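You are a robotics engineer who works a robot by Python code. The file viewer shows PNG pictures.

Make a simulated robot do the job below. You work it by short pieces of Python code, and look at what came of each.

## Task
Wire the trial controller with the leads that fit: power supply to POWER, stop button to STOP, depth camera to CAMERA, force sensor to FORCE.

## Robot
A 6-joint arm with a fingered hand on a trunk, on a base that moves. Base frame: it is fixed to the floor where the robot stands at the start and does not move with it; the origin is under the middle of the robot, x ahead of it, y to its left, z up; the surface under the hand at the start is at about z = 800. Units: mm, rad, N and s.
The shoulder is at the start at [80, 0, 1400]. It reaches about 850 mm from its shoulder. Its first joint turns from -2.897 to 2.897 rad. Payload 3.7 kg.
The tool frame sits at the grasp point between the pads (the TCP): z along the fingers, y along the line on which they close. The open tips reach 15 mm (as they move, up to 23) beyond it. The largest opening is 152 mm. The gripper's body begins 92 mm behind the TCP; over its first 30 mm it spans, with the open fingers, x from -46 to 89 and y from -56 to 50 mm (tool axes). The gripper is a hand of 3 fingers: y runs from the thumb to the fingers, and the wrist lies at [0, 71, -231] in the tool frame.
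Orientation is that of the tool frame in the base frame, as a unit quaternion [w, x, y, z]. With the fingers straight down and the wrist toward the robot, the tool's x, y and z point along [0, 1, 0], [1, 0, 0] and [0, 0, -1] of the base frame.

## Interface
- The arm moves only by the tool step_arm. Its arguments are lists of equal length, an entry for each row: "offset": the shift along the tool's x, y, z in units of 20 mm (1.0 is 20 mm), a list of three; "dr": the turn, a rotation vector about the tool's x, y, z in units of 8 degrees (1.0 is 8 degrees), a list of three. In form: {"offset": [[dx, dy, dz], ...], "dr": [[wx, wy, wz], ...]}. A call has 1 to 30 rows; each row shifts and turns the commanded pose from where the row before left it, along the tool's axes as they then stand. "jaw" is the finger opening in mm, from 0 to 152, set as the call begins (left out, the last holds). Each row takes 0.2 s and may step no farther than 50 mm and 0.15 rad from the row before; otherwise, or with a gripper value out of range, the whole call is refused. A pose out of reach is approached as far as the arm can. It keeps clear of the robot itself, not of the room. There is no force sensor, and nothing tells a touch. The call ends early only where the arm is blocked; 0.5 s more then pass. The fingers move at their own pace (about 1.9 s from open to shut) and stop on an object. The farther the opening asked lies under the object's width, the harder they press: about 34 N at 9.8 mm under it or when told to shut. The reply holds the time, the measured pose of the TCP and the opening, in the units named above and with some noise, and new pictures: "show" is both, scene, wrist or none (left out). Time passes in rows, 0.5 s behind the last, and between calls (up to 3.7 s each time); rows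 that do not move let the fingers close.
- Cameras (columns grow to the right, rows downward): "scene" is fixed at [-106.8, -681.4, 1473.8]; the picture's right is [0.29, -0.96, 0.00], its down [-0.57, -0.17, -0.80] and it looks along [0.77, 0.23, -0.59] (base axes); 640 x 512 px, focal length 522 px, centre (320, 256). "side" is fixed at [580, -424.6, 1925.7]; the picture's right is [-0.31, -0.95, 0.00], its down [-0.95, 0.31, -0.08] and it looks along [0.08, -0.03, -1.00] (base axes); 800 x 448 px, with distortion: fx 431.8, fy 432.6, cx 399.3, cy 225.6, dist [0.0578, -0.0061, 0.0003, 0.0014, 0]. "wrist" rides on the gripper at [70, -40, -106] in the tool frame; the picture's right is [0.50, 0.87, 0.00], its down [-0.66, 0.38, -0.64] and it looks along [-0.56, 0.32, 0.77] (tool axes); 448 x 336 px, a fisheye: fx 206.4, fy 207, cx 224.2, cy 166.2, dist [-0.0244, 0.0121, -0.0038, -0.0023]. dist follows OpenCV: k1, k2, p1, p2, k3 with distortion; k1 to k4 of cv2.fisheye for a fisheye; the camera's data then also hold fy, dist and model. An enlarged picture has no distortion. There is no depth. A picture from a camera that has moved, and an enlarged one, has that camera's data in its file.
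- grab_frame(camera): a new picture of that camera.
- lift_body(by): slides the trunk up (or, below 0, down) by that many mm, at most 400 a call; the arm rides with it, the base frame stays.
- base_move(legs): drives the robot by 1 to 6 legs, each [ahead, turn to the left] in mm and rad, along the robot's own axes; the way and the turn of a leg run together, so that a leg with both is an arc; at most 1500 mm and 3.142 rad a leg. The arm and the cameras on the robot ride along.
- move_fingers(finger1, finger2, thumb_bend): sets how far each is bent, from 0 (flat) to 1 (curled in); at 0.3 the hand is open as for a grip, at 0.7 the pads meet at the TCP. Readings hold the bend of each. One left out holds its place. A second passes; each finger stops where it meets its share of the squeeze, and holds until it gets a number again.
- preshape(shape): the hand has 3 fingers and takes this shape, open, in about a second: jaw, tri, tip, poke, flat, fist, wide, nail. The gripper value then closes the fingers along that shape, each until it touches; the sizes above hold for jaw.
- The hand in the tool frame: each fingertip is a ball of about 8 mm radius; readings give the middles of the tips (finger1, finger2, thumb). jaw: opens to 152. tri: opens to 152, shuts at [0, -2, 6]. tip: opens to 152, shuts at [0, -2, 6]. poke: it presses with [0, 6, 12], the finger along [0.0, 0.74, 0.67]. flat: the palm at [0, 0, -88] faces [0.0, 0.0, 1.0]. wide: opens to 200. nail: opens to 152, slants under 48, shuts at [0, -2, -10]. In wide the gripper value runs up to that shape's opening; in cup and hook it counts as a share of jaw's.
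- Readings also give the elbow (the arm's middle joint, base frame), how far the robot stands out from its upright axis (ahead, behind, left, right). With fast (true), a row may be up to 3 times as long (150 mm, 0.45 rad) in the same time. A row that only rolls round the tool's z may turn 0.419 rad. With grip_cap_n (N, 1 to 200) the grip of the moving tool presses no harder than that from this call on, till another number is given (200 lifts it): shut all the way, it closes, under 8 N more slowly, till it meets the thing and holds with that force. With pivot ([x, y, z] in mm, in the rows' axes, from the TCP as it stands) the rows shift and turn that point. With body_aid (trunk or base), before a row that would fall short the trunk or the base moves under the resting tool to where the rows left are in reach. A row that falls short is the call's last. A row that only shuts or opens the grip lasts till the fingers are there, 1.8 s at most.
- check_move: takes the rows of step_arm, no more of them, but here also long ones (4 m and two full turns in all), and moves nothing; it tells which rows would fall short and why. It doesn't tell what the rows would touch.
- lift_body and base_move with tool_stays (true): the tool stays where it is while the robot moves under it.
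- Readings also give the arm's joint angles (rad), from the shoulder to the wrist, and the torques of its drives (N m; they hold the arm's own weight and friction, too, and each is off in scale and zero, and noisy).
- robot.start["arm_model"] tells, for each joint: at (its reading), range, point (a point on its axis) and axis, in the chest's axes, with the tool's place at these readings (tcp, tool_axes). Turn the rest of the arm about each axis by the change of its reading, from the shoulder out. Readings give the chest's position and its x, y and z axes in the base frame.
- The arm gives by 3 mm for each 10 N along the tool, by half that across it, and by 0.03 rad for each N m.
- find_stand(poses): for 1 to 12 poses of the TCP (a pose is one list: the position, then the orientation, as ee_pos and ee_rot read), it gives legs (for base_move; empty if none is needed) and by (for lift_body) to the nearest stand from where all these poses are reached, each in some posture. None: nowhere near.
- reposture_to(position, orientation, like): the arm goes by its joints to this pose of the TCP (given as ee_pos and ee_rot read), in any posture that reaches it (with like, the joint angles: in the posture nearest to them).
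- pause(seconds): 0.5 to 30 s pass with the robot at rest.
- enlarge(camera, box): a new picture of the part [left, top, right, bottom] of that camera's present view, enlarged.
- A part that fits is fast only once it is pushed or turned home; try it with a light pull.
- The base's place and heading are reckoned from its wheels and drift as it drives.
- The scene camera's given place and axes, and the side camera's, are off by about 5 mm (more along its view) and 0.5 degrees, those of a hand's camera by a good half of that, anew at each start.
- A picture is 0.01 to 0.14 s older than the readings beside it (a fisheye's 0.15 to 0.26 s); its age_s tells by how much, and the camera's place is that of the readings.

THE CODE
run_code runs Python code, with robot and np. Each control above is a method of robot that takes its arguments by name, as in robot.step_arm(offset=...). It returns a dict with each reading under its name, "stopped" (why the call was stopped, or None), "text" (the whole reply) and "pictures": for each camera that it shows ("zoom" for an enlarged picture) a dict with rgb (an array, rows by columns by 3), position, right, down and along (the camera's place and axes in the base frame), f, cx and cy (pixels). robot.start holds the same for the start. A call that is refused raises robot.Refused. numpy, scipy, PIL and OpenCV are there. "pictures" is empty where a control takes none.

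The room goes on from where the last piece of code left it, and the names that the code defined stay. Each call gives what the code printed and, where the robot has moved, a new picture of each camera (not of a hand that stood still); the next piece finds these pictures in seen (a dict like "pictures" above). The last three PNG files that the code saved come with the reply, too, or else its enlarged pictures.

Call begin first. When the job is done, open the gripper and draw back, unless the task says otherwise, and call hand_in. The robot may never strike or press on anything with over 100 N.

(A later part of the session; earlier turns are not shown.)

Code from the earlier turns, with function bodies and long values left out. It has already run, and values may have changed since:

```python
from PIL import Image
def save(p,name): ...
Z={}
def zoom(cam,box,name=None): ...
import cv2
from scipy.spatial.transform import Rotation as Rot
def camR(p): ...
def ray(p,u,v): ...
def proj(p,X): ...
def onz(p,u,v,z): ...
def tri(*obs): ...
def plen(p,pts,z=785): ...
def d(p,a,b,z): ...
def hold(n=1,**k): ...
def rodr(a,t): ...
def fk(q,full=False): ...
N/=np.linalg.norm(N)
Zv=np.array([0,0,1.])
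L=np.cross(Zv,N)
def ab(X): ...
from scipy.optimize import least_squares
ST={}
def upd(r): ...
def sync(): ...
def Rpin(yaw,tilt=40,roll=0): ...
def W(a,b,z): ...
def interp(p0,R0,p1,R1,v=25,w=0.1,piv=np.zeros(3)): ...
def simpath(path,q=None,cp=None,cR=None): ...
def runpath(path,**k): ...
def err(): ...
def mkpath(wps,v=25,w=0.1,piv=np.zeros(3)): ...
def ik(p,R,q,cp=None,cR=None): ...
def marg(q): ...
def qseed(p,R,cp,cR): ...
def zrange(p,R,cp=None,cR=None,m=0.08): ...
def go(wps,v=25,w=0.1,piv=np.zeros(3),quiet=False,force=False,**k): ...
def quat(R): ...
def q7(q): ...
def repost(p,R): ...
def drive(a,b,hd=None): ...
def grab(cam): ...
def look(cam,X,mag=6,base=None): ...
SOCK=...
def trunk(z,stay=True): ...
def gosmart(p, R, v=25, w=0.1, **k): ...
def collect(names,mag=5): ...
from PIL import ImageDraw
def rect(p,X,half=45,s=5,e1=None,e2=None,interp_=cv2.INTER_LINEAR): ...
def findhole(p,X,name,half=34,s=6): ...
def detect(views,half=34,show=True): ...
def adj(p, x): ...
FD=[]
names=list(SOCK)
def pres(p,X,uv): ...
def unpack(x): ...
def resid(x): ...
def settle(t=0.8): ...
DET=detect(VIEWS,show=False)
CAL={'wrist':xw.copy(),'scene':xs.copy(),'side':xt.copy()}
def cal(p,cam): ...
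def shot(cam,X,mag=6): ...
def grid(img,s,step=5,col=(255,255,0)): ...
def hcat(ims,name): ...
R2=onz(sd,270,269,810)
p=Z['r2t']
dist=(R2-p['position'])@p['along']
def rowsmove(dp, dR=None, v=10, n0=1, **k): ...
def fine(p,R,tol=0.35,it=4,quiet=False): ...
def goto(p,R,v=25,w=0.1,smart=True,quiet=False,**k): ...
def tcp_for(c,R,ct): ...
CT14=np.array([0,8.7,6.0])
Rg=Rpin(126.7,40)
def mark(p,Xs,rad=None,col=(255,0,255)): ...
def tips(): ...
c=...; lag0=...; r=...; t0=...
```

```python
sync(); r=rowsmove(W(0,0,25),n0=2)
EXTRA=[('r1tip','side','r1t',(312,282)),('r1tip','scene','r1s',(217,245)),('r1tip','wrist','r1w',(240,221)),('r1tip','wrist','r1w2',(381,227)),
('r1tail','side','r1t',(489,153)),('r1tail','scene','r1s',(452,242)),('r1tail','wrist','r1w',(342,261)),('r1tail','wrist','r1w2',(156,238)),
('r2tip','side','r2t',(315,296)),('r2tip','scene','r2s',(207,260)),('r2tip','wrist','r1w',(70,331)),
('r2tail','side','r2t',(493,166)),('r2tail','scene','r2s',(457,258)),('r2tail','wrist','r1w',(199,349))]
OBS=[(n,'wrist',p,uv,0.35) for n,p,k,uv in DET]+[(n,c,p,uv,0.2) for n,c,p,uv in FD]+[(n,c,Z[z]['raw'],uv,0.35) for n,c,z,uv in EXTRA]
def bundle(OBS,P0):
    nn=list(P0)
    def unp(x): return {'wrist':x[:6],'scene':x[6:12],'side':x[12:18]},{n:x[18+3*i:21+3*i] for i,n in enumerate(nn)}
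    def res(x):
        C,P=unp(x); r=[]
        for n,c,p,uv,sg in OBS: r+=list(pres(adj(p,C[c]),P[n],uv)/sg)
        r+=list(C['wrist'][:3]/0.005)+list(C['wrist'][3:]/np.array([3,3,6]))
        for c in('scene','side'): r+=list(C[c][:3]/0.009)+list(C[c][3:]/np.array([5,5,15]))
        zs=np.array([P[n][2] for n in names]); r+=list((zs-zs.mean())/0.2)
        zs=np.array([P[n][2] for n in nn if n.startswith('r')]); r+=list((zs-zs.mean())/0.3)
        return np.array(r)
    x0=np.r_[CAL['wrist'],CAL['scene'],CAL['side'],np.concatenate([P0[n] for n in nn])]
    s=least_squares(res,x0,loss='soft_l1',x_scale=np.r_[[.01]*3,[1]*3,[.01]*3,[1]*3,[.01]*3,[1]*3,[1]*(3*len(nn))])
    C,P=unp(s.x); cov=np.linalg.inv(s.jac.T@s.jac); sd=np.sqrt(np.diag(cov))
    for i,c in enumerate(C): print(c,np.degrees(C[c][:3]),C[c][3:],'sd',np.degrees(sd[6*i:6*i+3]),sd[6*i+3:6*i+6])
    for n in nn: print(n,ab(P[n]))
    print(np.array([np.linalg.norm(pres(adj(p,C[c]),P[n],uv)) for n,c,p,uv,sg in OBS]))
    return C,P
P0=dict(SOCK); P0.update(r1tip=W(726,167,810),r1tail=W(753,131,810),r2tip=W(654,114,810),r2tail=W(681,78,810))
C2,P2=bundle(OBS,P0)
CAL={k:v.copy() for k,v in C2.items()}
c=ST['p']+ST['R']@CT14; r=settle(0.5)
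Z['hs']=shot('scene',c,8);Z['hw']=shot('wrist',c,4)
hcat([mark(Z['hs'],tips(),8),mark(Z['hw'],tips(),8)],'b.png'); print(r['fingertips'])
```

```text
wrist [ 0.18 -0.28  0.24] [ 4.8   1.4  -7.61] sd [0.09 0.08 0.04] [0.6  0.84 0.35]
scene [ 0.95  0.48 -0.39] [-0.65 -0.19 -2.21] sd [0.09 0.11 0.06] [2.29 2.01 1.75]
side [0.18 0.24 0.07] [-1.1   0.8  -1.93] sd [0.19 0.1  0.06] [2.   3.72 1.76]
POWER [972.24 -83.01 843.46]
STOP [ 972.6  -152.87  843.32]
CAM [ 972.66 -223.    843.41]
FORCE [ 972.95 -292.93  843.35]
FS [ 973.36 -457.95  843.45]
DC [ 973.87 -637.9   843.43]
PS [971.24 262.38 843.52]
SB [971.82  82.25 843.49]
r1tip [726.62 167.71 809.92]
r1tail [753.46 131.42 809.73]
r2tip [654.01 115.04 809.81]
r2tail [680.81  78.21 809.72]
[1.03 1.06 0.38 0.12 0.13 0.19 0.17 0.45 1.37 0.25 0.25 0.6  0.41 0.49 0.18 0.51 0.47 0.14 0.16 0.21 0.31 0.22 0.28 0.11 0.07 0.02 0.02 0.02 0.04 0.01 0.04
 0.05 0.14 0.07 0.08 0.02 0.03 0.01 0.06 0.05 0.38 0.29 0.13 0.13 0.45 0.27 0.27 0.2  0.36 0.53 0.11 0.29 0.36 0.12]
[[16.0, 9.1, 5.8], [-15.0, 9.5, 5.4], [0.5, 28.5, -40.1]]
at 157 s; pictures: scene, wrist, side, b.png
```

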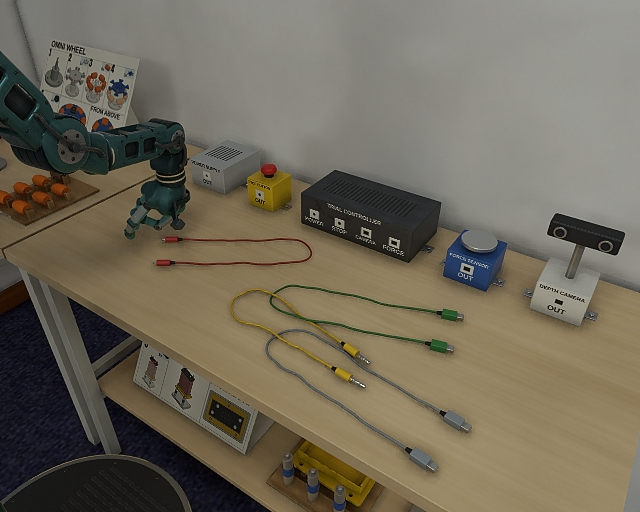

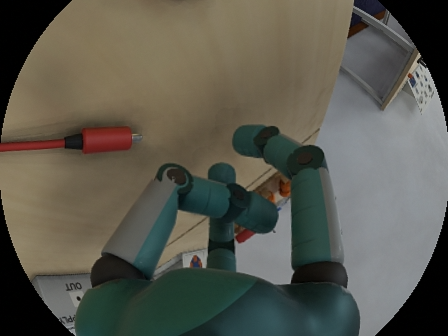

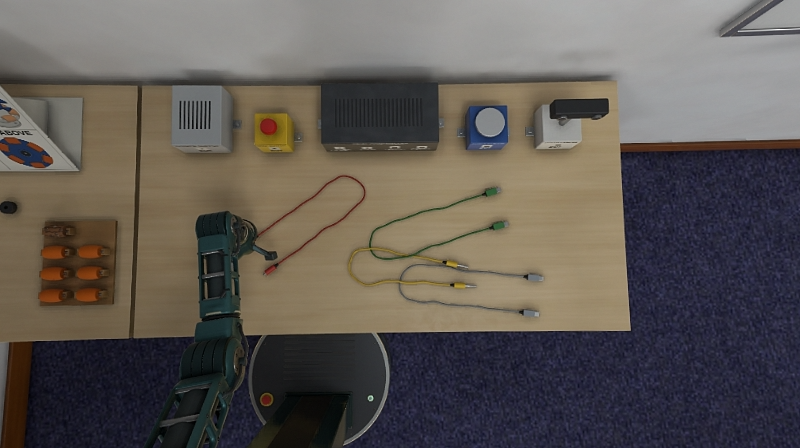

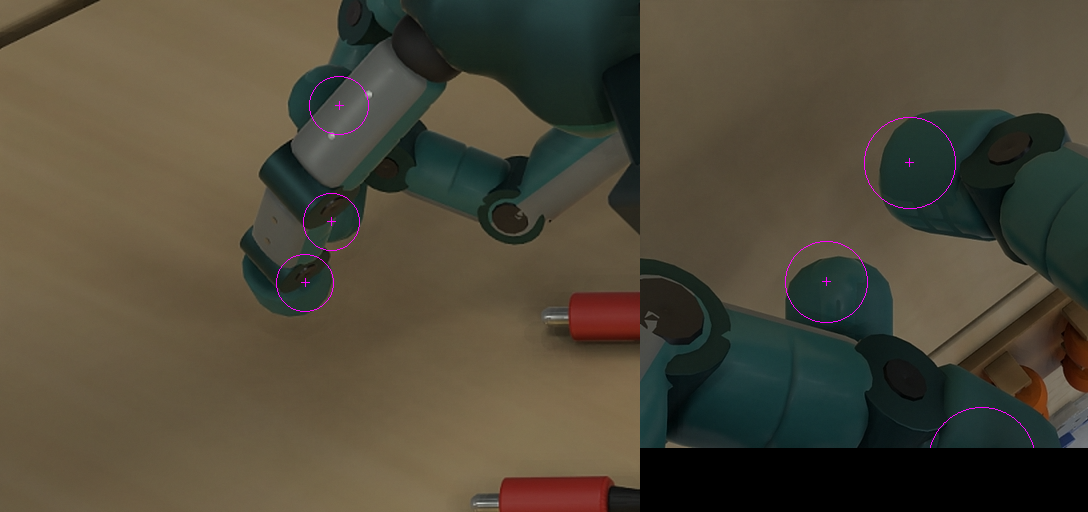

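```python
for n in names: SOCK[n]=P2[n].copy()
DEL=np.array([-2,4,0.5])
def ctw(w): return np.array([0,(w/2+8)*np.tan(np.radians(30)),6.0])+DEL
def tips(): return [ST['p']+ST['R']@(np.array(t)+DEL) for t in ST['r']['fingertips']]
ZT=812.5
r=upd(robot.move_fingers(finger1=0.57,finger2=0.57))
ax=P2['r1tip']-P2['r1tail'];ax[2]=0;ax/=np.linalg.norm(ax); yaw=np.degrees(np.arctan2(ax@L,ax@N)); print(yaw)
G=P2['r1tip']-21.25*ax; G[2]=ZT+0.8; Rg=Rpin(yaw,40)
goto(tcp_for(G+W(0,0,35),Rg,ctw(14)),Rg)
print(ST['cp'])
goto(tcp_for(G+W(0,0,2),Rg,ctw(14)),Rg,v=8)
def views(c,name='a.png',ms=8,mw=3.2,marks=(),rad=None,side=True):
    out={}
    for cam,m in [('scene',ms),('wrist',mw)]+([('side',ms)] if side else []): out[cam]=shot(cam,c,m)
    ims=[mark(out[k],marks,rad) for k in out]
    if side: ims[2]=ims[2].crop((150,0,650,448))
    hcat(ims,name); return out
V=views(G,marks=tips()[:2],rad=10)
```

```text
126.49269581231941
fine 3 [0.22 0.51 0.46] [ 0.11 -0.07 -0.03] q [ 0.01  0.62  0.64  0.   -1.26 -2.22]
[ 266.6  -12.2 1439.4]
trunk 1422.0 None err [-0.06 -0.13  0.4 ] [ 0.13 -0.01 -0.15]
fine 3 [-0.93 -0.48 -0.64] [-0.2  -0.02 -0.21] q [ 0.01  0.68  0.45 -0.   -1.13 -2.21]
at 169 s; pictures: scene, wrist, side, a.png
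```

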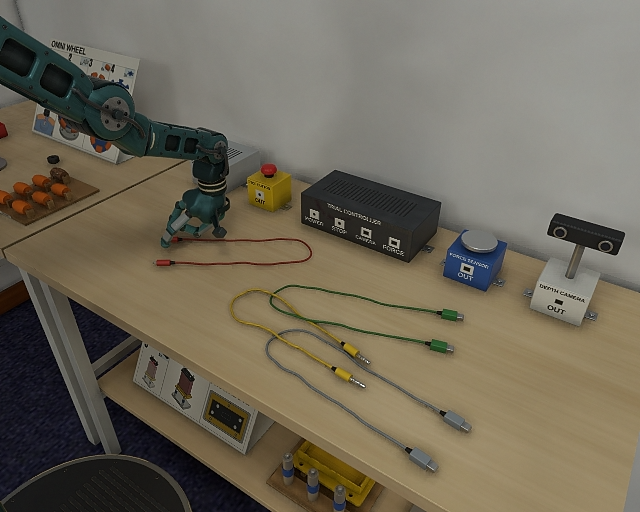

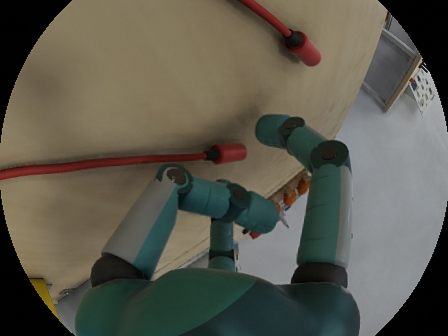

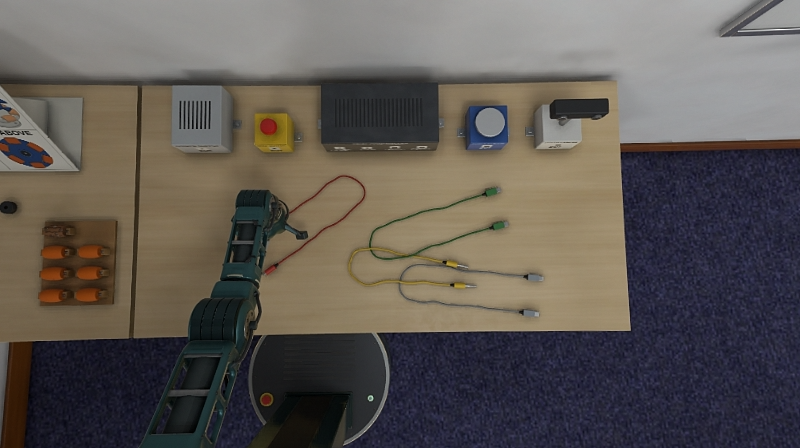

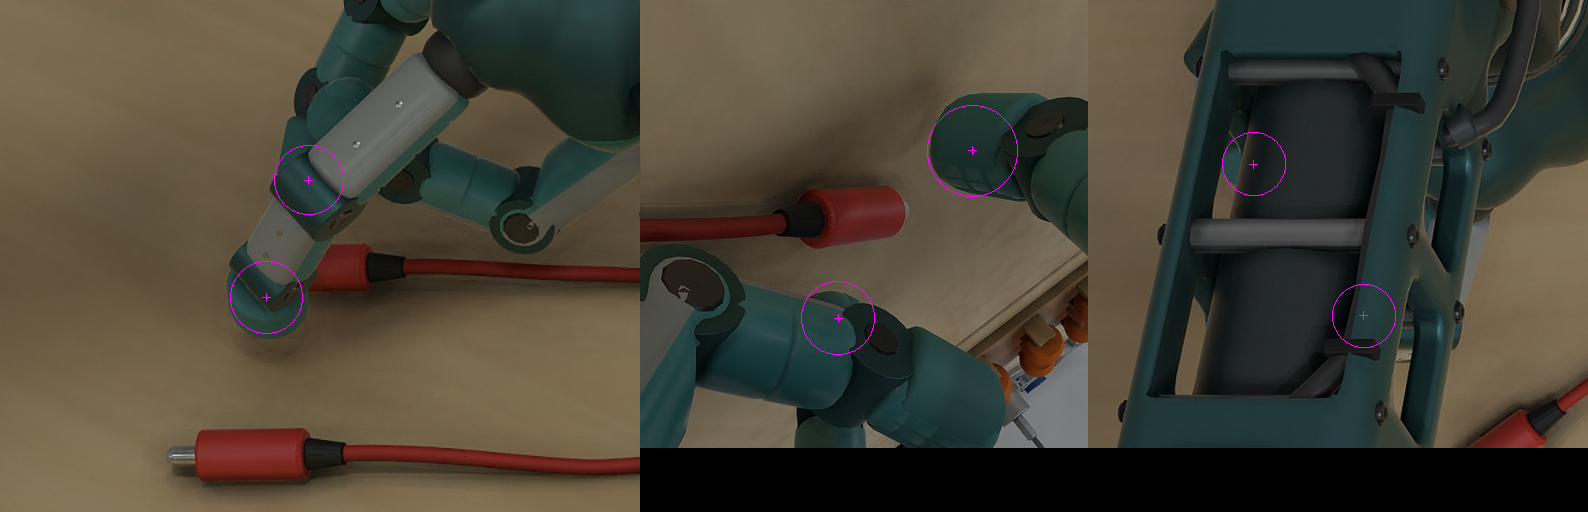

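```python
fine(tcp_for(G,Rg,ctw(14)),Rg,tol=0.6)
r=upd(robot.move_fingers(finger1=0.63,finger2=0.63)); print(r['bend'],r['fingertips'],r['joint torques'])
r=upd(robot.move_fingers(finger1=0.71,finger2=0.71)); print(r['bend'],r['fingertips'],r['joint torques'])
r=settle(1); print(r['text'])
V=views(G,marks=tips()[:2],rad=10,side=False)
```

```text
fine 3 [-0.16  0.71 -0.84] [-0.15  0.2  -0.02] q [ 0.01  0.72  0.35 -0.   -1.07 -2.21]
[0.63, 0.63, 0.99] [[19.1, 10.6, 6.2], [-19.1, 11.4, 6.0], [0.5, 28.5, -40.1]] [0.58, 15.26, -0.88, 4.22, 0.03, 0.08, -0.21]
[0.65, 0.65, 1.0] [[11.8, 7.2, 9.7], [-11.7, 6.8, 10.9], [0.5, 28.5, -40.1]] [0.53, 10.27, -1.25, 1.75, -0.64, 0.65, -0.07]
clock: 175.2
ee_pos: [754.0, -95.3, 813.1]
ee_rot: [-0.054, -0.153, 0.927, 0.339]
finger_gap: 40.8
shape: fingers
bend: [0.65, 0.65, 1.0]
fingertips: [[11.8, 7.2, 9.7], [-11.7, 6.8, 10.9], [0.5, 28.5, -40.1]]
joint angles: [0.009, 0.71, 0.0, 0.387, 0.002, -1.098, -2.22]
joint torques: [0.06, 10.66, -0.27, 2.59, -0.68, 0.63, -0.14]
elbow: [577.1, -115.2, 1187.6]
trunk travel left (down, up): [-781.0, 59.0]
robot x, y, heading: [267.6, -10.4, -0.312]
stands out: [587.0, 268.0, 304.0, 304.0]
chest position: [265.5, -12.5, 1421.7]
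chest axes: [[0.9516, -0.3074, 0.0011], [0.3074, 0.9516, 0.0004], [-0.0011, 0.0, 1.0]]
at 175 s; pictures: scene, wrist, side, a.png
```

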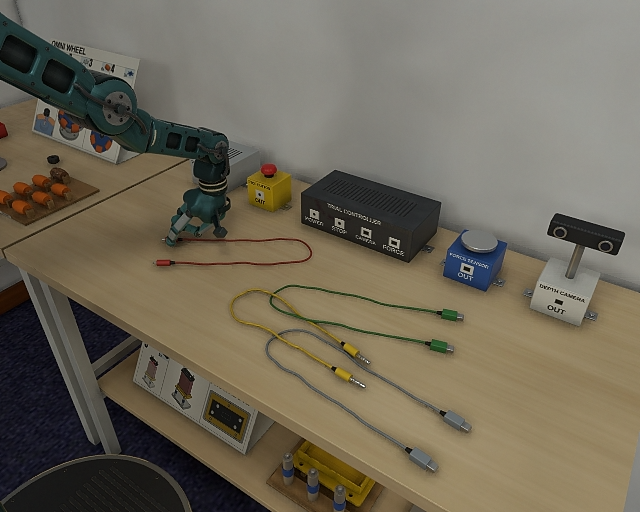

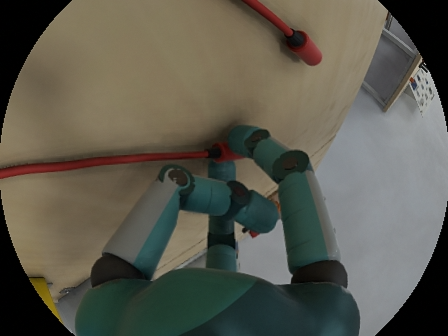

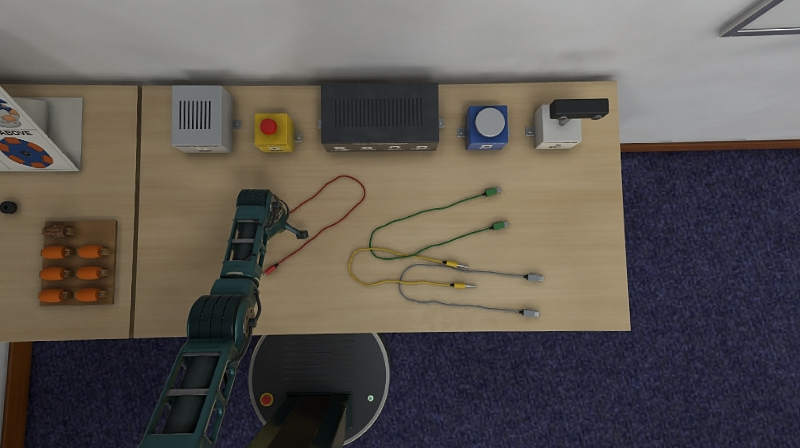

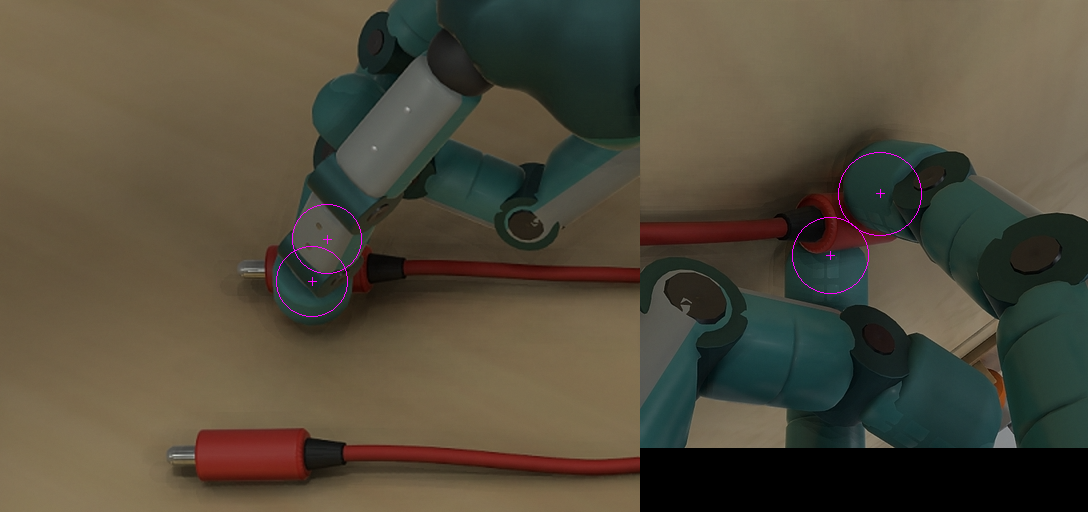

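```python
sync(); r=rowsmove(W(0,0,12),v=4); r=rowsmove(W(0,0,28),v=8,n0=3); print(r['bend'],r['fingertips'],r['joint torques'])
V=views(ST['p']+ST['R']@ctw(14),marks=tips()[:2],rad=10,side=False,ms=10,mw=4)
```

```text
[0.65, 0.66, 0.99] [[11.8, 7.2, 9.7], [-11.7, 6.8, 10.9], [0.5, 28.5, -40.1]] [0.84, 14.79, -0.52, 4.36, 0.17, 0.07, -0.16]
at 178 s; pictures: scene, wrist, side, a.png
```

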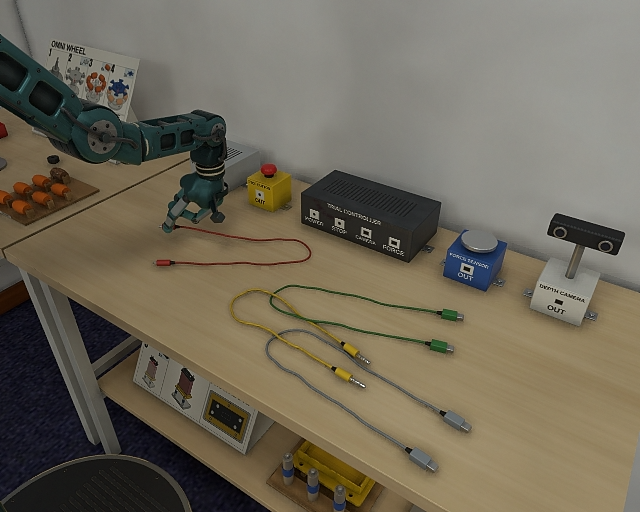

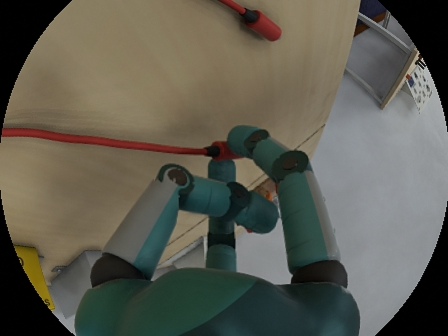

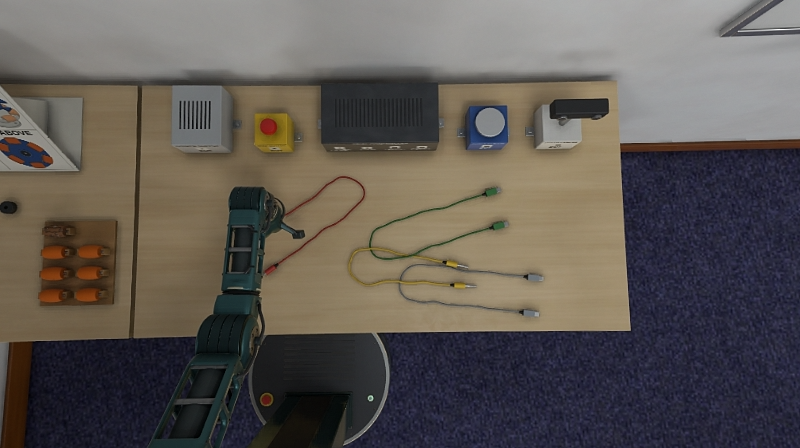

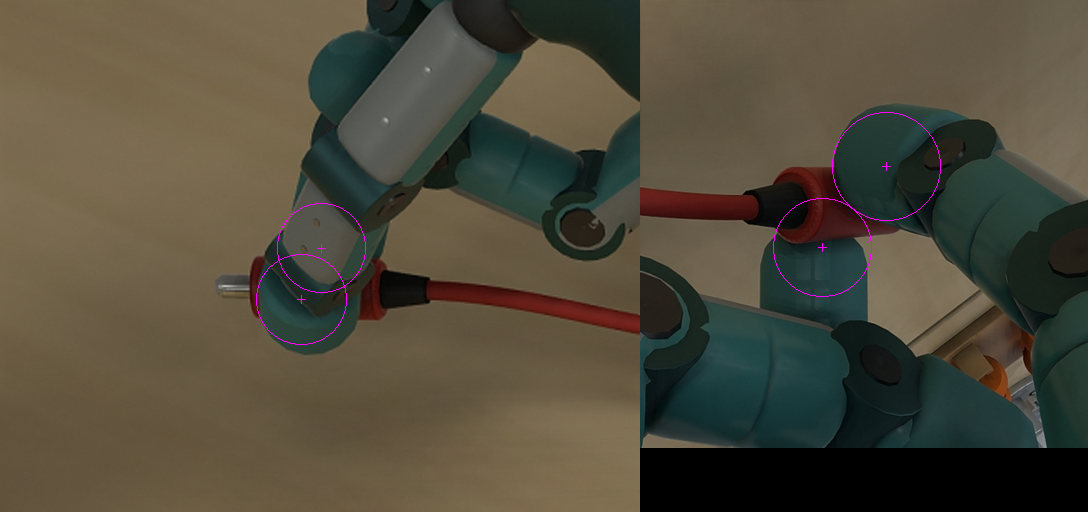

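```python
CT=ctw(14)
def wp(a,b,z,yaw,tilt=40,ct=None,roll=0):
    R=Rpin(yaw,tilt,roll); return (tcp_for(W(a,b,z),R,CT if ct is None else ct),R)
def zpath(wps,v=25,w=0.1,m=0.05):
    path=[(ST['pc'],ST['Rc'])]+mkpath(wps,v,w); ok=[]
    for z in np.arange(1100,1475,10):
        cp=ST['cp'].copy();cp[2]=z;q=ST['q']+np.array([0,-0.1,0.2,0,0,0]);good=True
        for pp,RR in path:
            q,e=ik(pp,RR,q,cp)
            if e>0.5 or marg(q)<m or q[2]<0.45 or fk(q,True)[2][2][2]+z<930: good=False;break
        if good: ok.append(z)
    return ok
def travel(wps,v=20,w=0.1,pref=None):
    sync(); ok=zpath(wps,v,w)
    if not ok: raise RuntimeError('no trunk height')
    lo,hi=ok[0],ok[-1]; z=ST['cp'][2]; m=min(20,(hi-lo)/2)
    zt=np.clip(z if pref is None else pref,lo+m,hi-m)
    if abs(zt-z)>5: trunk(zt); sync()
    return go(wps,v,w,piv=CT)
travel([wp(750,130,865,120),wp(790,20,865,60),wp(860,-70,860,5)],v=15)
print(zrange(*wp(915,-83,846,0)),zrange(*wp(960,-83,846,0)))
```

```text
at [846.69 -68.27 857.5 ] err [0.68 0.95 0.66] [ 0.28  0.01 -0.23] q [ 0.34  0.45  1.06  0.   -1.51 -0.42] chest z 1421.1
(np.int64(1260), np.int64(1420)) (np.int64(1210), np.int64(1350))
at 183 s; pictures: scene, wrist, side
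```

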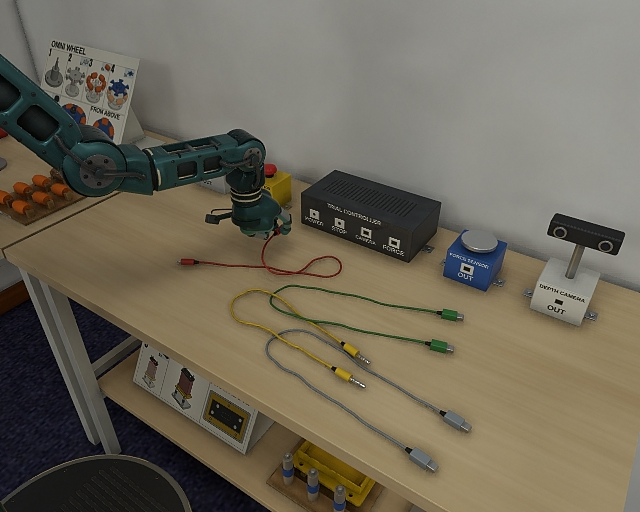

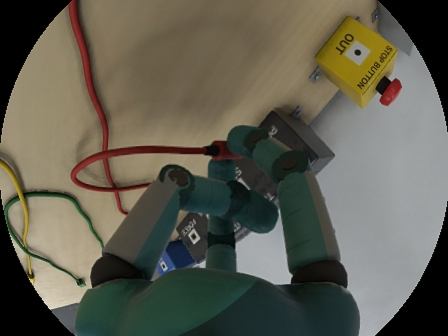

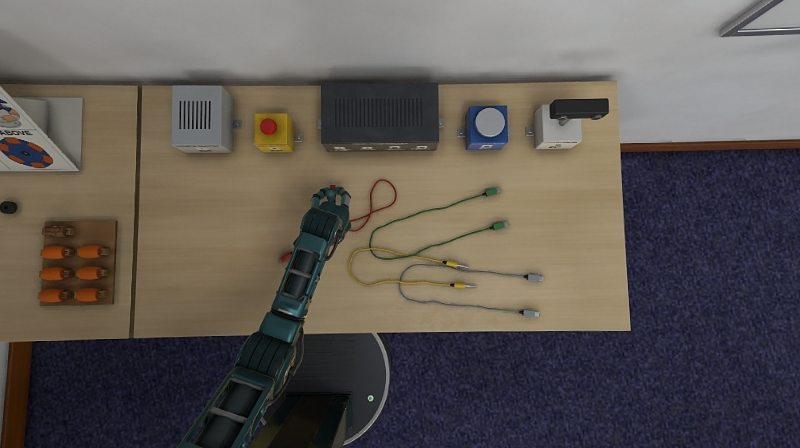

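```python
travel([wp(890,-83,852,0.2)],v=15,pref=1310)
print(ST['cp'])
travel([wp(932,-83,846,0.2)],v=10,pref=1310); settle(1)
def views2(c,name='a.png',marks=(),ms=10,mw=4):
    out={cam:shot(cam,c,m) for cam,m in [('scene',ms),('side',ms),('wrist',mw)]}
    ims=[mark(out[k],marks) for k in out]; ims[1]=ims[1].crop((160,0,640,448))
    hcat(ims,name); return out
V=views2(W(950,-83,843),marks=[SOCK['POWER']])
```

```text
trunk 1328.5 None err [ 0.32 -0.   -0.3 ] [-0.18 -0.01  0.03]
at [876.55 -83.64 847.1 ] err [ 0.43 -2.59 -1.74] [-0.18 -0.3   0.21] q [ 0.32  0.54  1.22 -0.   -1.75 -0.34] chest z 1328.5
[ 266.6  -13.1 1328.5]
trunk 1314.4 None err [0.13 2.88 0.5 ] [ 0.09 -0.06  0.03]
at [916.46 -81.13 842.3 ] err [-1.65 -0.08 -0.54] [-0.01  0.17 -0.21] q [ 0.29  0.69  0.98 -0.   -1.68 -0.3 ] chest z 1314.4
at 190 s; pictures: scene, wrist, side, a.png
```

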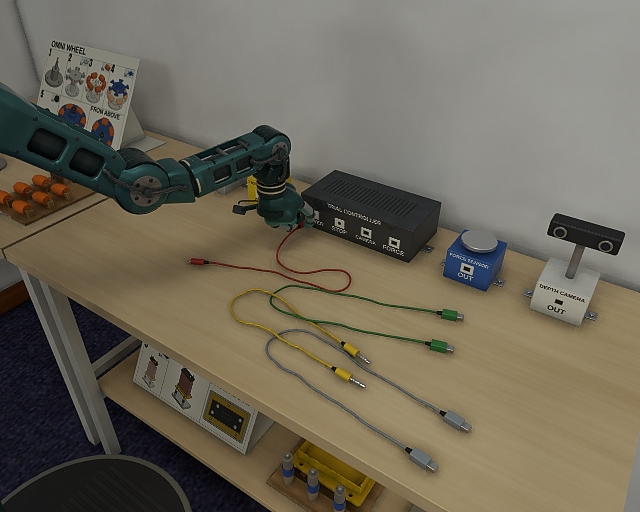

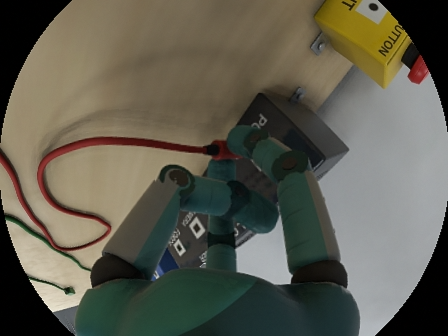

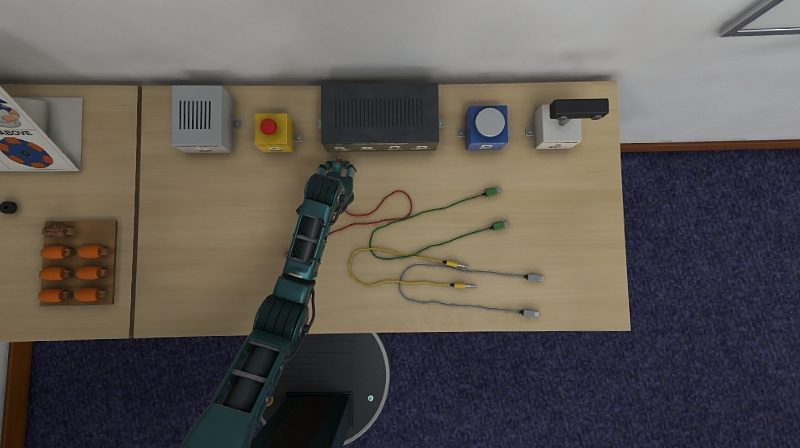

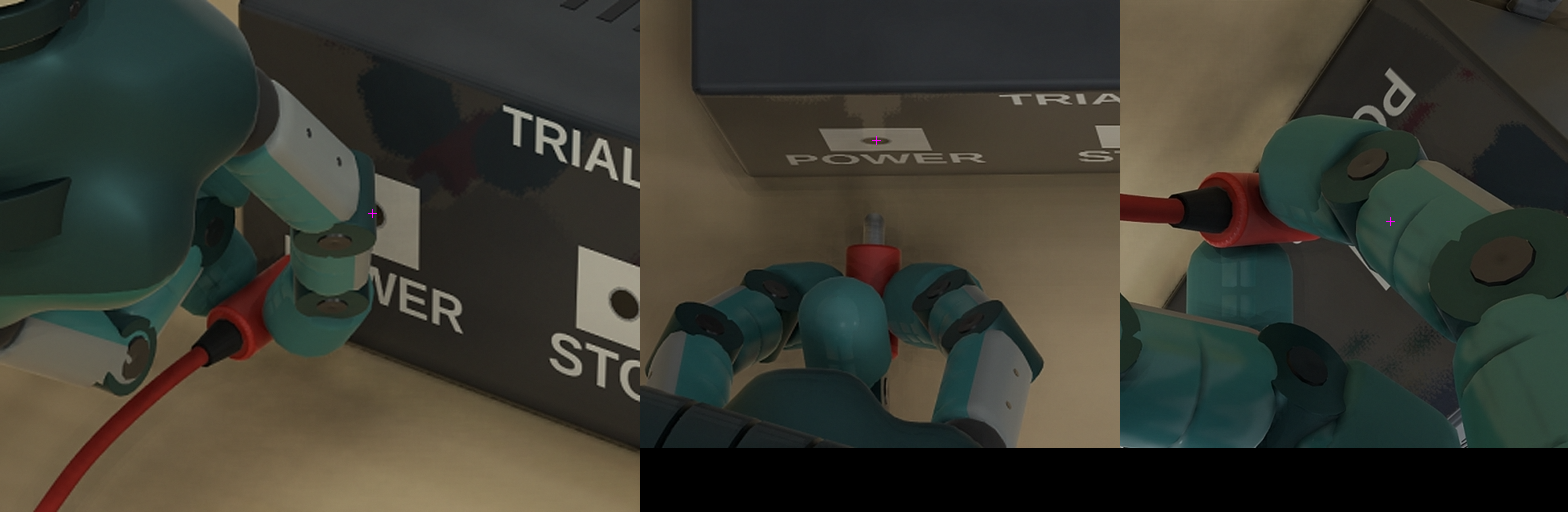

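```python
# plug frame: origin at the centre of the body's front face, x toward the pin, y left, z up
PL={'red':dict(kind='cyl',len=30.,w=14.,h=14.,rr=1.2,pin=9.,pw=5.5,ph=5.5),
    'yellow':dict(kind='cyl',len=30.,w=15.,h=15.,rr=1.2,pin=30.,pw=6.35,ph=6.35),
    'green':dict(kind='box',len=30.,w=17.,h=17.,rr=1.5,pin=12.,pw=12.,ph=8.),
    'grey':dict(kind='box',len=30.,w=17.,h=17.,rr=1.5,pin=12.,pw=12.,ph=8.)}
def sdf(m,Q):
    x=np.abs(Q[...,0]+m['len']/2)-m['len']/2+m['rr']
    if m['kind']=='cyl': D=np.stack([x,np.hypot(Q[...,1],Q[...,2])-m['w']/2+m['rr']],-1)
    else: D=np.stack([x,np.abs(Q[...,1])-m['w']/2+m['rr'],np.abs(Q[...,2])-m['h']/2+m['rr']],-1)
    return np.linalg.norm(np.maximum(D,0),axis=-1)+np.minimum(D.max(-1),0)-m['rr']
def score(img,col):
    f=cv2.GaussianBlur(img.astype(np.float32),(0,0),0.8); r,g,b=f[...,0],f[...,1],f[...,2]; s=r+g+b+12
    if col=='red': return (r-g)/s-0.19
    if col=='yellow': return ((r+g)/2-b)/s-0.27
    if col=='green': return np.minimum(g-r,g-b)/s-0.10
    if col=='grey': return np.minimum((b-r)/s-0.002,0.075-(g-r)/s)
def Rplug(yaw,pitch=0,roll=0):
    y,t=np.radians([yaw,pitch]); f=np.cos(t)*(np.cos(y)*N+np.sin(y)*L)+np.sin(t)*Zv; l=np.cross(Zv,f);l/=np.linalg.norm(l)
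    return rodr(f,np.radians(roll))@np.array([f,l,np.cross(f,l)]).T
def angs(Rp):
    f=Rp[:,0]; yaw=np.degrees(np.arctan2(f@L,f@N)); pitch=np.degrees(np.arcsin(f[2])); R0=Rplug(yaw,pitch)
    return np.array([yaw,pitch,np.degrees(np.arctan2(Rp[:,1]@R0[:,2],Rp[:,1]@R0[:,1]))])
def rays(p,uv):
    d=np.c_[(uv[:,0]-p['cx'])/p['f'],(uv[:,1]-p['cy'])/p['f'],np.ones(len(uv))]@camR(p); return d/np.linalg.norm(d,axis=1)[:,None]
TS=np.linspace(-20,20,81)
def raydist(m,o,D,c,Rp):
    ol=Rp.T@(o-c);Dl=D@Rp; t0=Dl@(np.array([-m['len']/2,0,0])-ol)
    return sdf(m,ol+Dl[:,None]*(t0[:,None]+TS)[...,None]).min(1)
def contour(p,col,c,Rp,tol):
    m=PL[col]; mask=(score(p['rgb'],col)>0).astype(np.uint8); mask=cv2.morphologyEx(mask,cv2.MORPH_OPEN,np.ones((3,3),np.uint8))
    n,lab,st,cen=cv2.connectedComponentsWithStats(mask); out=[]
    for i in range(1,n):
        if st[i,4]<60: continue
        cs=max(cv2.findContours((lab==i).astype(np.uint8),cv2.RETR_EXTERNAL,cv2.CHAIN_APPROX_NONE)[0],key=len)[:,0].astype(float)[::2]+0.5
        h,w=mask.shape; cs=cs[(cs[:,0]>2)&(cs[:,0]<w-2)&(cs[:,1]>2)&(cs[:,1]<h-2)]
        if len(cs)==0: continue
        dd=raydist(m,p['position'],rays(p,cs),c,Rp)
        if np.mean(dd<tol)>0.6: out.append(cs[dd<tol+1])
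    return np.vstack(out) if out else np.zeros((0,2))
def wire(p,col,c,Rp,pts=None,extra=()):
    m=PL[col]; im=p['rgb'].copy(); im=np.clip(255*(im/255.)**0.75,0,255).astype(np.uint8); th=np.linspace(0,2*np.pi,32)
    def ring(x,w,h,kind):
        if kind=='cyl': return np.c_[np.full(32,x),w/2*np.cos(th),h/2*np.sin(th)]
        return np.array([[x,sy*w/2,sz*h/2] for sy,sz in[(1,1),(1,-1),(-1,-1),(-1,1),(1,1)]])
    parts=[[ring(0,m['w'],m['h'],m['kind']),ring(-m['len'],m['w'],m['h'],m['kind'])],[ring(0,m['pw'],m['ph'],m['kind']),ring(m['pin']-1.5,m['pw'],m['ph'],m['kind']),ring(m['pin'],m['pw']-3,m['ph']-3,m['kind'])],[ring(-m['len'],8,8,'cyl'),ring(-m['len']-10,5.6,5.6,'cyl')]]
    for pa in parts:
        uv=proj(p,np.vstack(pa)@Rp.T+c)-0.5; hull=cv2.convexHull((uv*16).astype(np.int32)); cv2.polylines(im,[hull],True,(255,255,255),1,cv2.LINE_AA,4)
    if pts is not None:
        for u,v in pts[::2]: im[int(v),int(u)]=(0,255,255)
    for X in extra:
        u,v=proj(p,X)-0.5; cv2.drawMarker(im,(int(round(u)),int(round(v))),(255,0,255),cv2.MARKER_CROSS,9)
    u,v=proj(p,c-Rp[:,0]*8); h,w=im.shape[:2]; l=int(np.clip(u-200,0,w-400));t=int(np.clip(v-170,0,h-340))
    return im[t:t+340,l:l+400]
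def fitplug(V,col,c0,R0,picks=(),tol=4,prior=(5,8),name='a.png',extra=(),flat=None,show=True):
    m=PL[col]; c,Rp=c0.copy(),R0.copy()
    for tl,sc in[(tol,1.5),(2.0,0.6),(1.0,0.25)]:
        CS={k:contour(p,col,c,Rp,tl) for k,p in V.items()}; DS={k:rays(V[k],CS[k]) for k in V if len(CS[k])}
        def pose(x): return c0+x[:3],Rot.from_rotvec(np.radians(x[3:])).as_matrix()@R0
        def res(x):
            cc,RR=pose(x);r=[]
            for k in DS:
                px=np.linalg.norm(cc-V[k]['position'])/V[k]['f']; e=raydist(m,V[k]['position'],DS[k],cc,RR)+0.5*px
                e=e/sc; r.append(np.where(e<0,-np.sqrt(e*e/(1+e*e)),np.sqrt(2*(np.sqrt(1+e*e)-1)))*np.sqrt(px/0.2)*sc/0.25*0.4)
            for k,q,uv in picks: r.append(pres(V[k],cc+RR@np.array(q,float),uv)/0.2)
            r.append(x[:3]/prior[0]);r.append(x[3:]/prior[1])
            if m['kind']=='cyl': r.append([np.radians(x[3:])@R0[:,0]*100])
            if flat is not None: r.append([(cc[2]-flat)/0.5,angs(RR)[1]/1.0,angs(RR)[2]/1.0])
            return np.concatenate(r)
        x=np.r_[c-c0,np.degrees(Rot.from_matrix(Rp@R0.T).as_rotvec())]
        s=least_squares(res,x,diff_step=None,jac=lambda x:np.array([(res(x+0.03*e)-res(x-0.03*e))/0.06 for e in np.eye(6)]).T,max_nfev=30); c,Rp=pose(s.x)
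    sd=np.sqrt(np.diag(np.linalg.inv(s.jac.T@s.jac)))
    print(col,'face',ab(c),'tip',ab(c+Rp[:,0]*m['pin']),'yaw/pitch/roll',angs(Rp),'sd',sd)
    if show: hcat([wire(V[k],col,c,Rp,CS[k],extra) for k in V],name)
    return c,Rp
c0=ST['p']+ST['R']@CT+W(15,0,-2.5)
c,Rp=fitplug(V,'red',c0,Rplug(0),picks=[('side',(9,0,0),(394,213))],extra=[SOCK['POWER']])
print('socket',ab(SOCK['POWER']),'pinch',ab(ST['p']+ST['R']@CT))
```

```text
red face [945.82 -81.44 837.81] tip [954.81 -81.69 838.08] yaw/pitch/roll [-1.6   1.69  0.02] sd [0.12 0.11 0.18 0.57 0.57 0.35]
socket [972.24 -83.01 843.46] pinch [930.34 -83.45 845.22]
at 190 s; pictures: a.png
```

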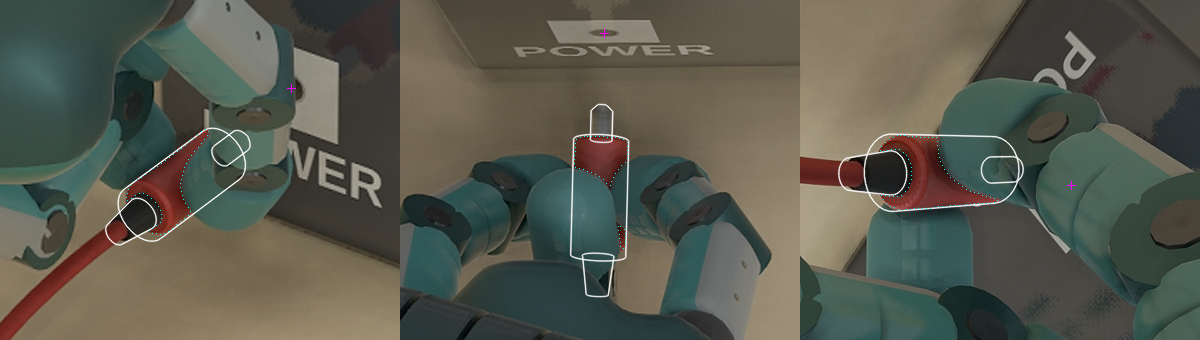

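```python
HOLD={}
def sethold(col,c,Rp):
    HOLD.update(col=col,c=ST['R'].T@(c-ST['p']),R=ST['R'].T@Rp); print('hold',HOLD['c'],np.degrees(Rot.from_matrix(HOLD['R'].T@Rpin(0,40).T@Rplug(0)).as_rotvec()))
def held(): return ST['p']+ST['R']@HOLD['c'],ST['R']@HOLD['R']
SYAW=0.17
def target(sock,gap,dl=0,dz=0):
    # tool pose with the plug's front face 'gap' mm before the panel
    Rs=Rplug(SYAW); R=Rs@HOLD['R'].T; return SOCK[sock]-Rs[:,0]*gap+L*dl+Zv*dz-R@HOLD['c'],R
def rel(sock,c,Rp):
    Rs=Rplug(SYAW); m=PL[HOLD['col']]; return Rs.T@(c-SOCK[sock]),Rs.T@(c+Rp[:,0]*m['pin']-SOCK[sock]),angs(Rp)-np.array([SYAW,0,0])
def fine2(sock,gap,tol=0.4,it=8,dl=0,dz=0):
    p,R=target(sock,gap,dl,dz)
    for i in range(it):
        f,t,an=rel(sock,*held())
        if abs(t[1]-dl)<tol and abs(t[2]-dz)<tol and abs(f[0]+gap)<1.0 and np.abs(an).max()<0.6: break
        e=p-ST['p']; dR=R@ST['R'].T; g=1 if np.linalg.norm(e)>2 else 0.6
        rowsmove(e*g,dR if np.degrees(Rot.from_matrix(dR).magnitude())>0.4 else None,n0=3)
    print('fine2',i,*rel(sock,*held()))
def measure(sock=None,picks=(),name='a.png',tol=2.5,show=True):
    global V
    c0,R0=held(); V={cam:shot(cam,c0-R0[:,0]*5,m) for cam,m in [('scene',10),('side',10),('wrist',4)]}
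    c,Rp=fitplug(V,HOLD['col'],c0,R0,picks,tol=tol,prior=(2,4),name=name,extra=[SOCK[sock]] if sock else [],show=show)
    if sock: print('seen rel',*rel(sock,c,Rp),'| predicted',*rel(sock,c0,R0))
    return c,Rp
sethold('red',c,Rp)
sync(); go([target('POWER',15)],v=5,quiet=True); settle(0.5); fine2('POWER',13); settle(0.5)
c,Rp=measure('POWER')
```

```text
hold [ 0.01 19.8  22.1 ] [-0.01  1.87  1.58]
fine2 7 [-12.93   0.2   -1.29] [-3.93  0.22 -1.31] [ 0.13 -0.14 -0.1 ]
red face [959.31 -82.85 842.17] tip [968.31 -82.81 842.15] yaw/pitch/roll [ 0.3  -0.14 -0.1 ] sd [2.   2.   2.   1.31 3.82 4.  ]
seen rel [-12.93   0.2   -1.29] [-3.93  0.22 -1.31] [ 0.13 -0.14 -0.1 ] | predicted [-12.93   0.2   -1.29] [-3.93  0.22 -1.31] [ 0.13 -0.14 -0.1 ]
at 201 s; pictures: scene, wrist, side, a.png
```

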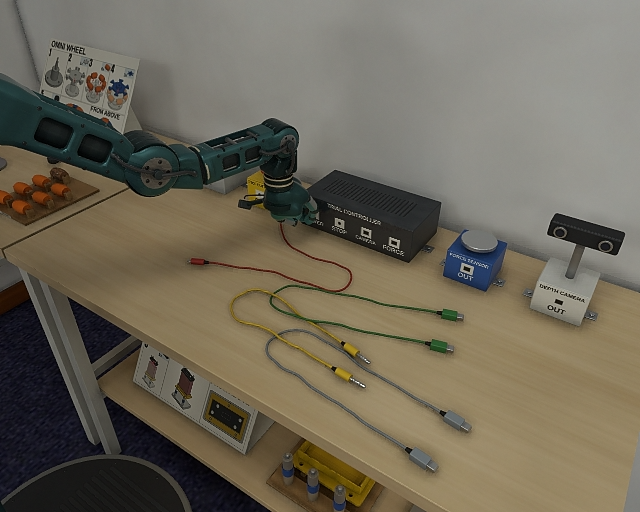

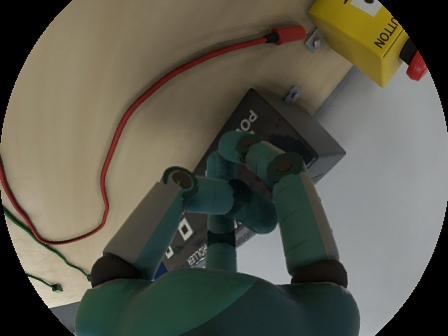

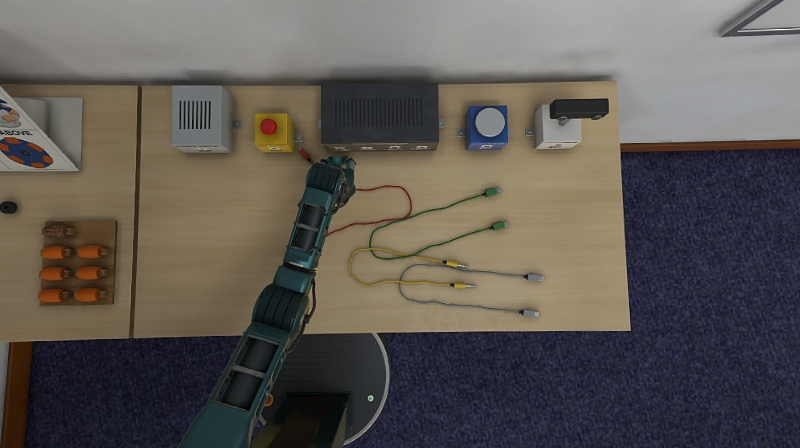

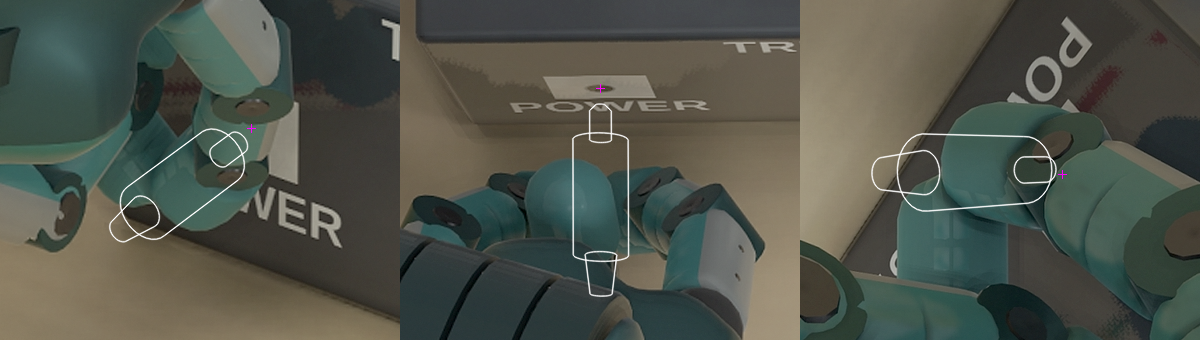

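```python
print(ST['r']['bend'],ST['r']['fingertips'])
sync(); r=rowsmove(W(-60,0,25),v=15)
import glob
fs=sorted(glob.glob('*wrist*.png')); print(fs[-14:])
ims=[]
for f in fs[-12:]:
    im=Image.open(f).crop((190,115,280,185)).resize((360,280),Image.BICUBIC); dd=ImageDraw.Draw(im); dd.text((2,2),f,fill='yellow'); dd.line([0,145,360,145],fill='cyan'); dd.line([90,0,90,280],fill='cyan'); ims.append(im)
Wd=Image.new('RGB',(1440,840))
for i,im in enumerate(ims): Wd.paste(im,(360*(i%4),280*(i//4)))
Wd.save('a.png')
```

```text
[0.7, 0.7, 1.0] [[6.1, 4.6, 8.0], [-5.8, 2.2, 7.5], [-0.2, 30.4, -41.6]]
[]
at 202 s; pictures: scene, wrist, side, a.png
```

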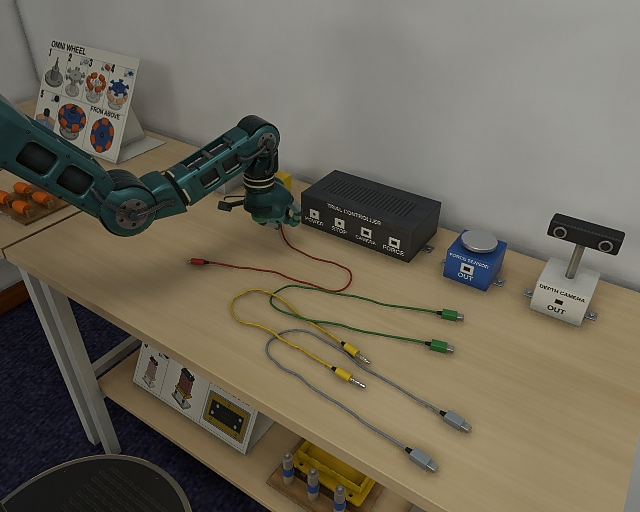

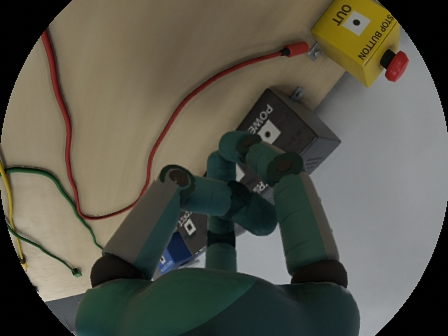

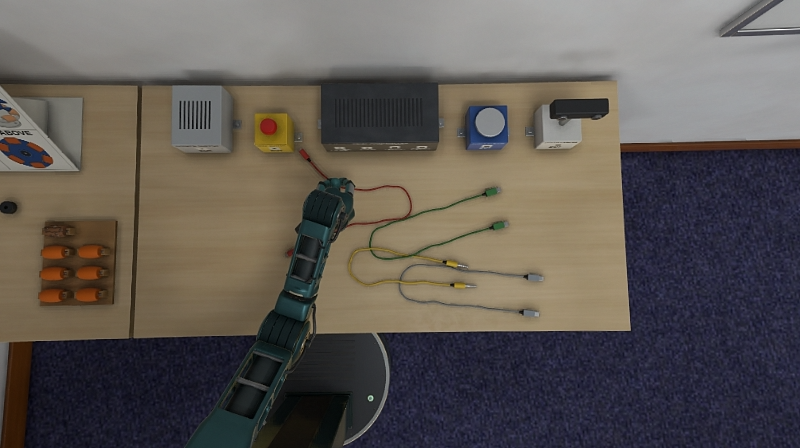

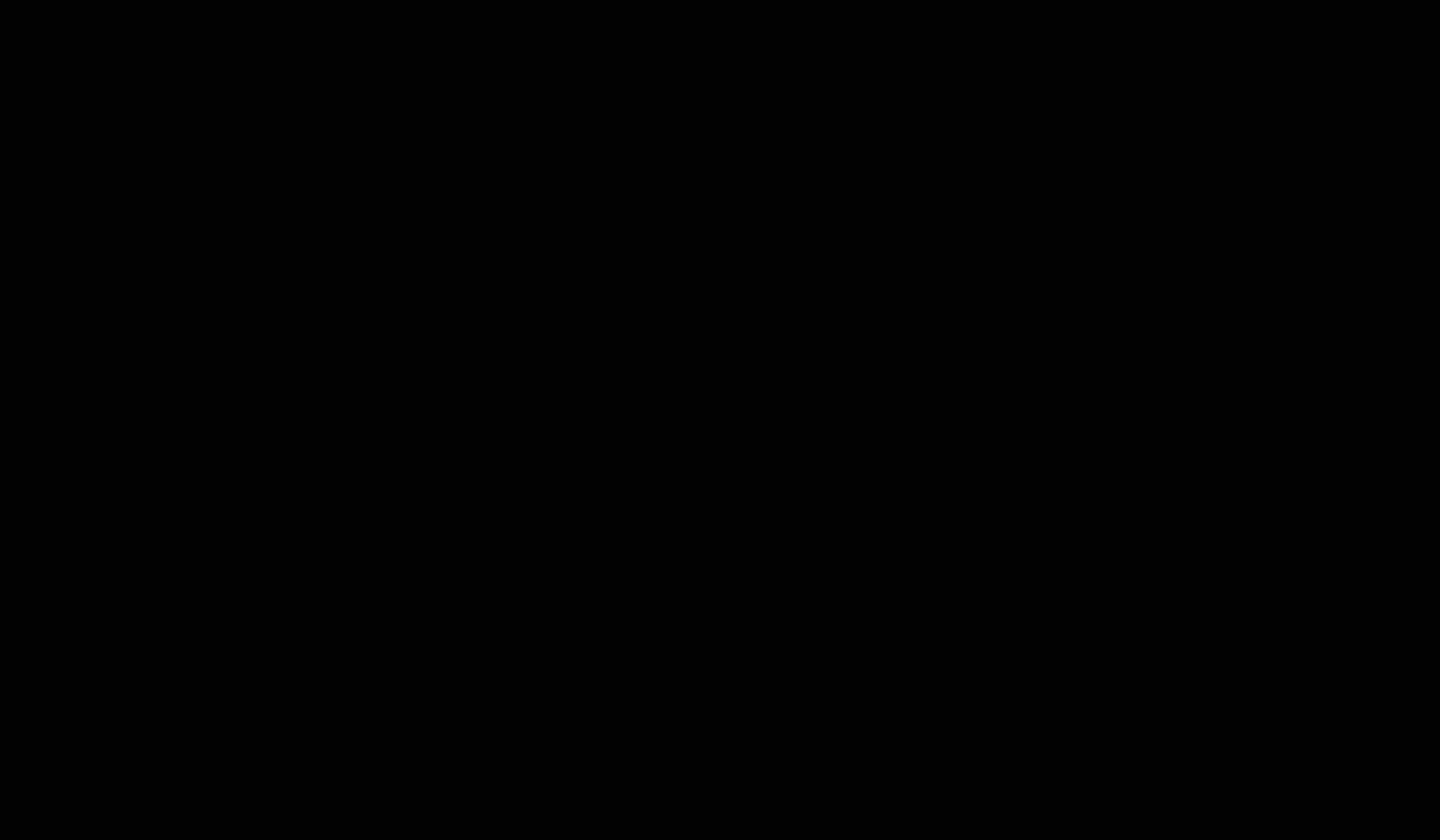

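```python
r=upd(robot.move_fingers(finger1=0.6,finger2=0.6))
def ontable(col,uv_tail,uv_tip,cams=('scene','side'),name='a.png',base='side',show=True):
    global V
    m=PL[col]; z=802.9+m['h']/2; sd=cal(grab(base),base); A=onz(sd,*uv_tail,z);B=onz(sd,*uv_tip,z); f=(B-A)/np.linalg.norm(B-A)
    c0=(A+B)/2+f*((m['len']+10)-m['pin'])/2; R0=Rplug(np.degrees(np.arctan2(f@L,f@N)))
    V={cam:shot(cam,c0-f*15,4 if cam=='wrist' else 10) for cam in cams}
    return fitplug(V,col,c0,R0,tol=6,prior=(6,15),name=name,flat=z,show=show)
cA,RA=ontable('red',(312,163),(301,149),cams=('side','wrist'))
sd=shot('side',cA,5); save(sd,'b.png')
for uv in [(400,224)]: print(ab(onz(sd,*uv,803)))
```

```text
red face [975.82  22.75 809.83] tip [982.75  28.5  809.82] yaw/pitch/roll [39.65 -0.04  0.  ] sd [0.14 0.12 0.2  0.5  0.57 0.41]
[976.03  23.25 803.  ]
at 203 s; pictures: scene, wrist, side, a.png, b.png
```

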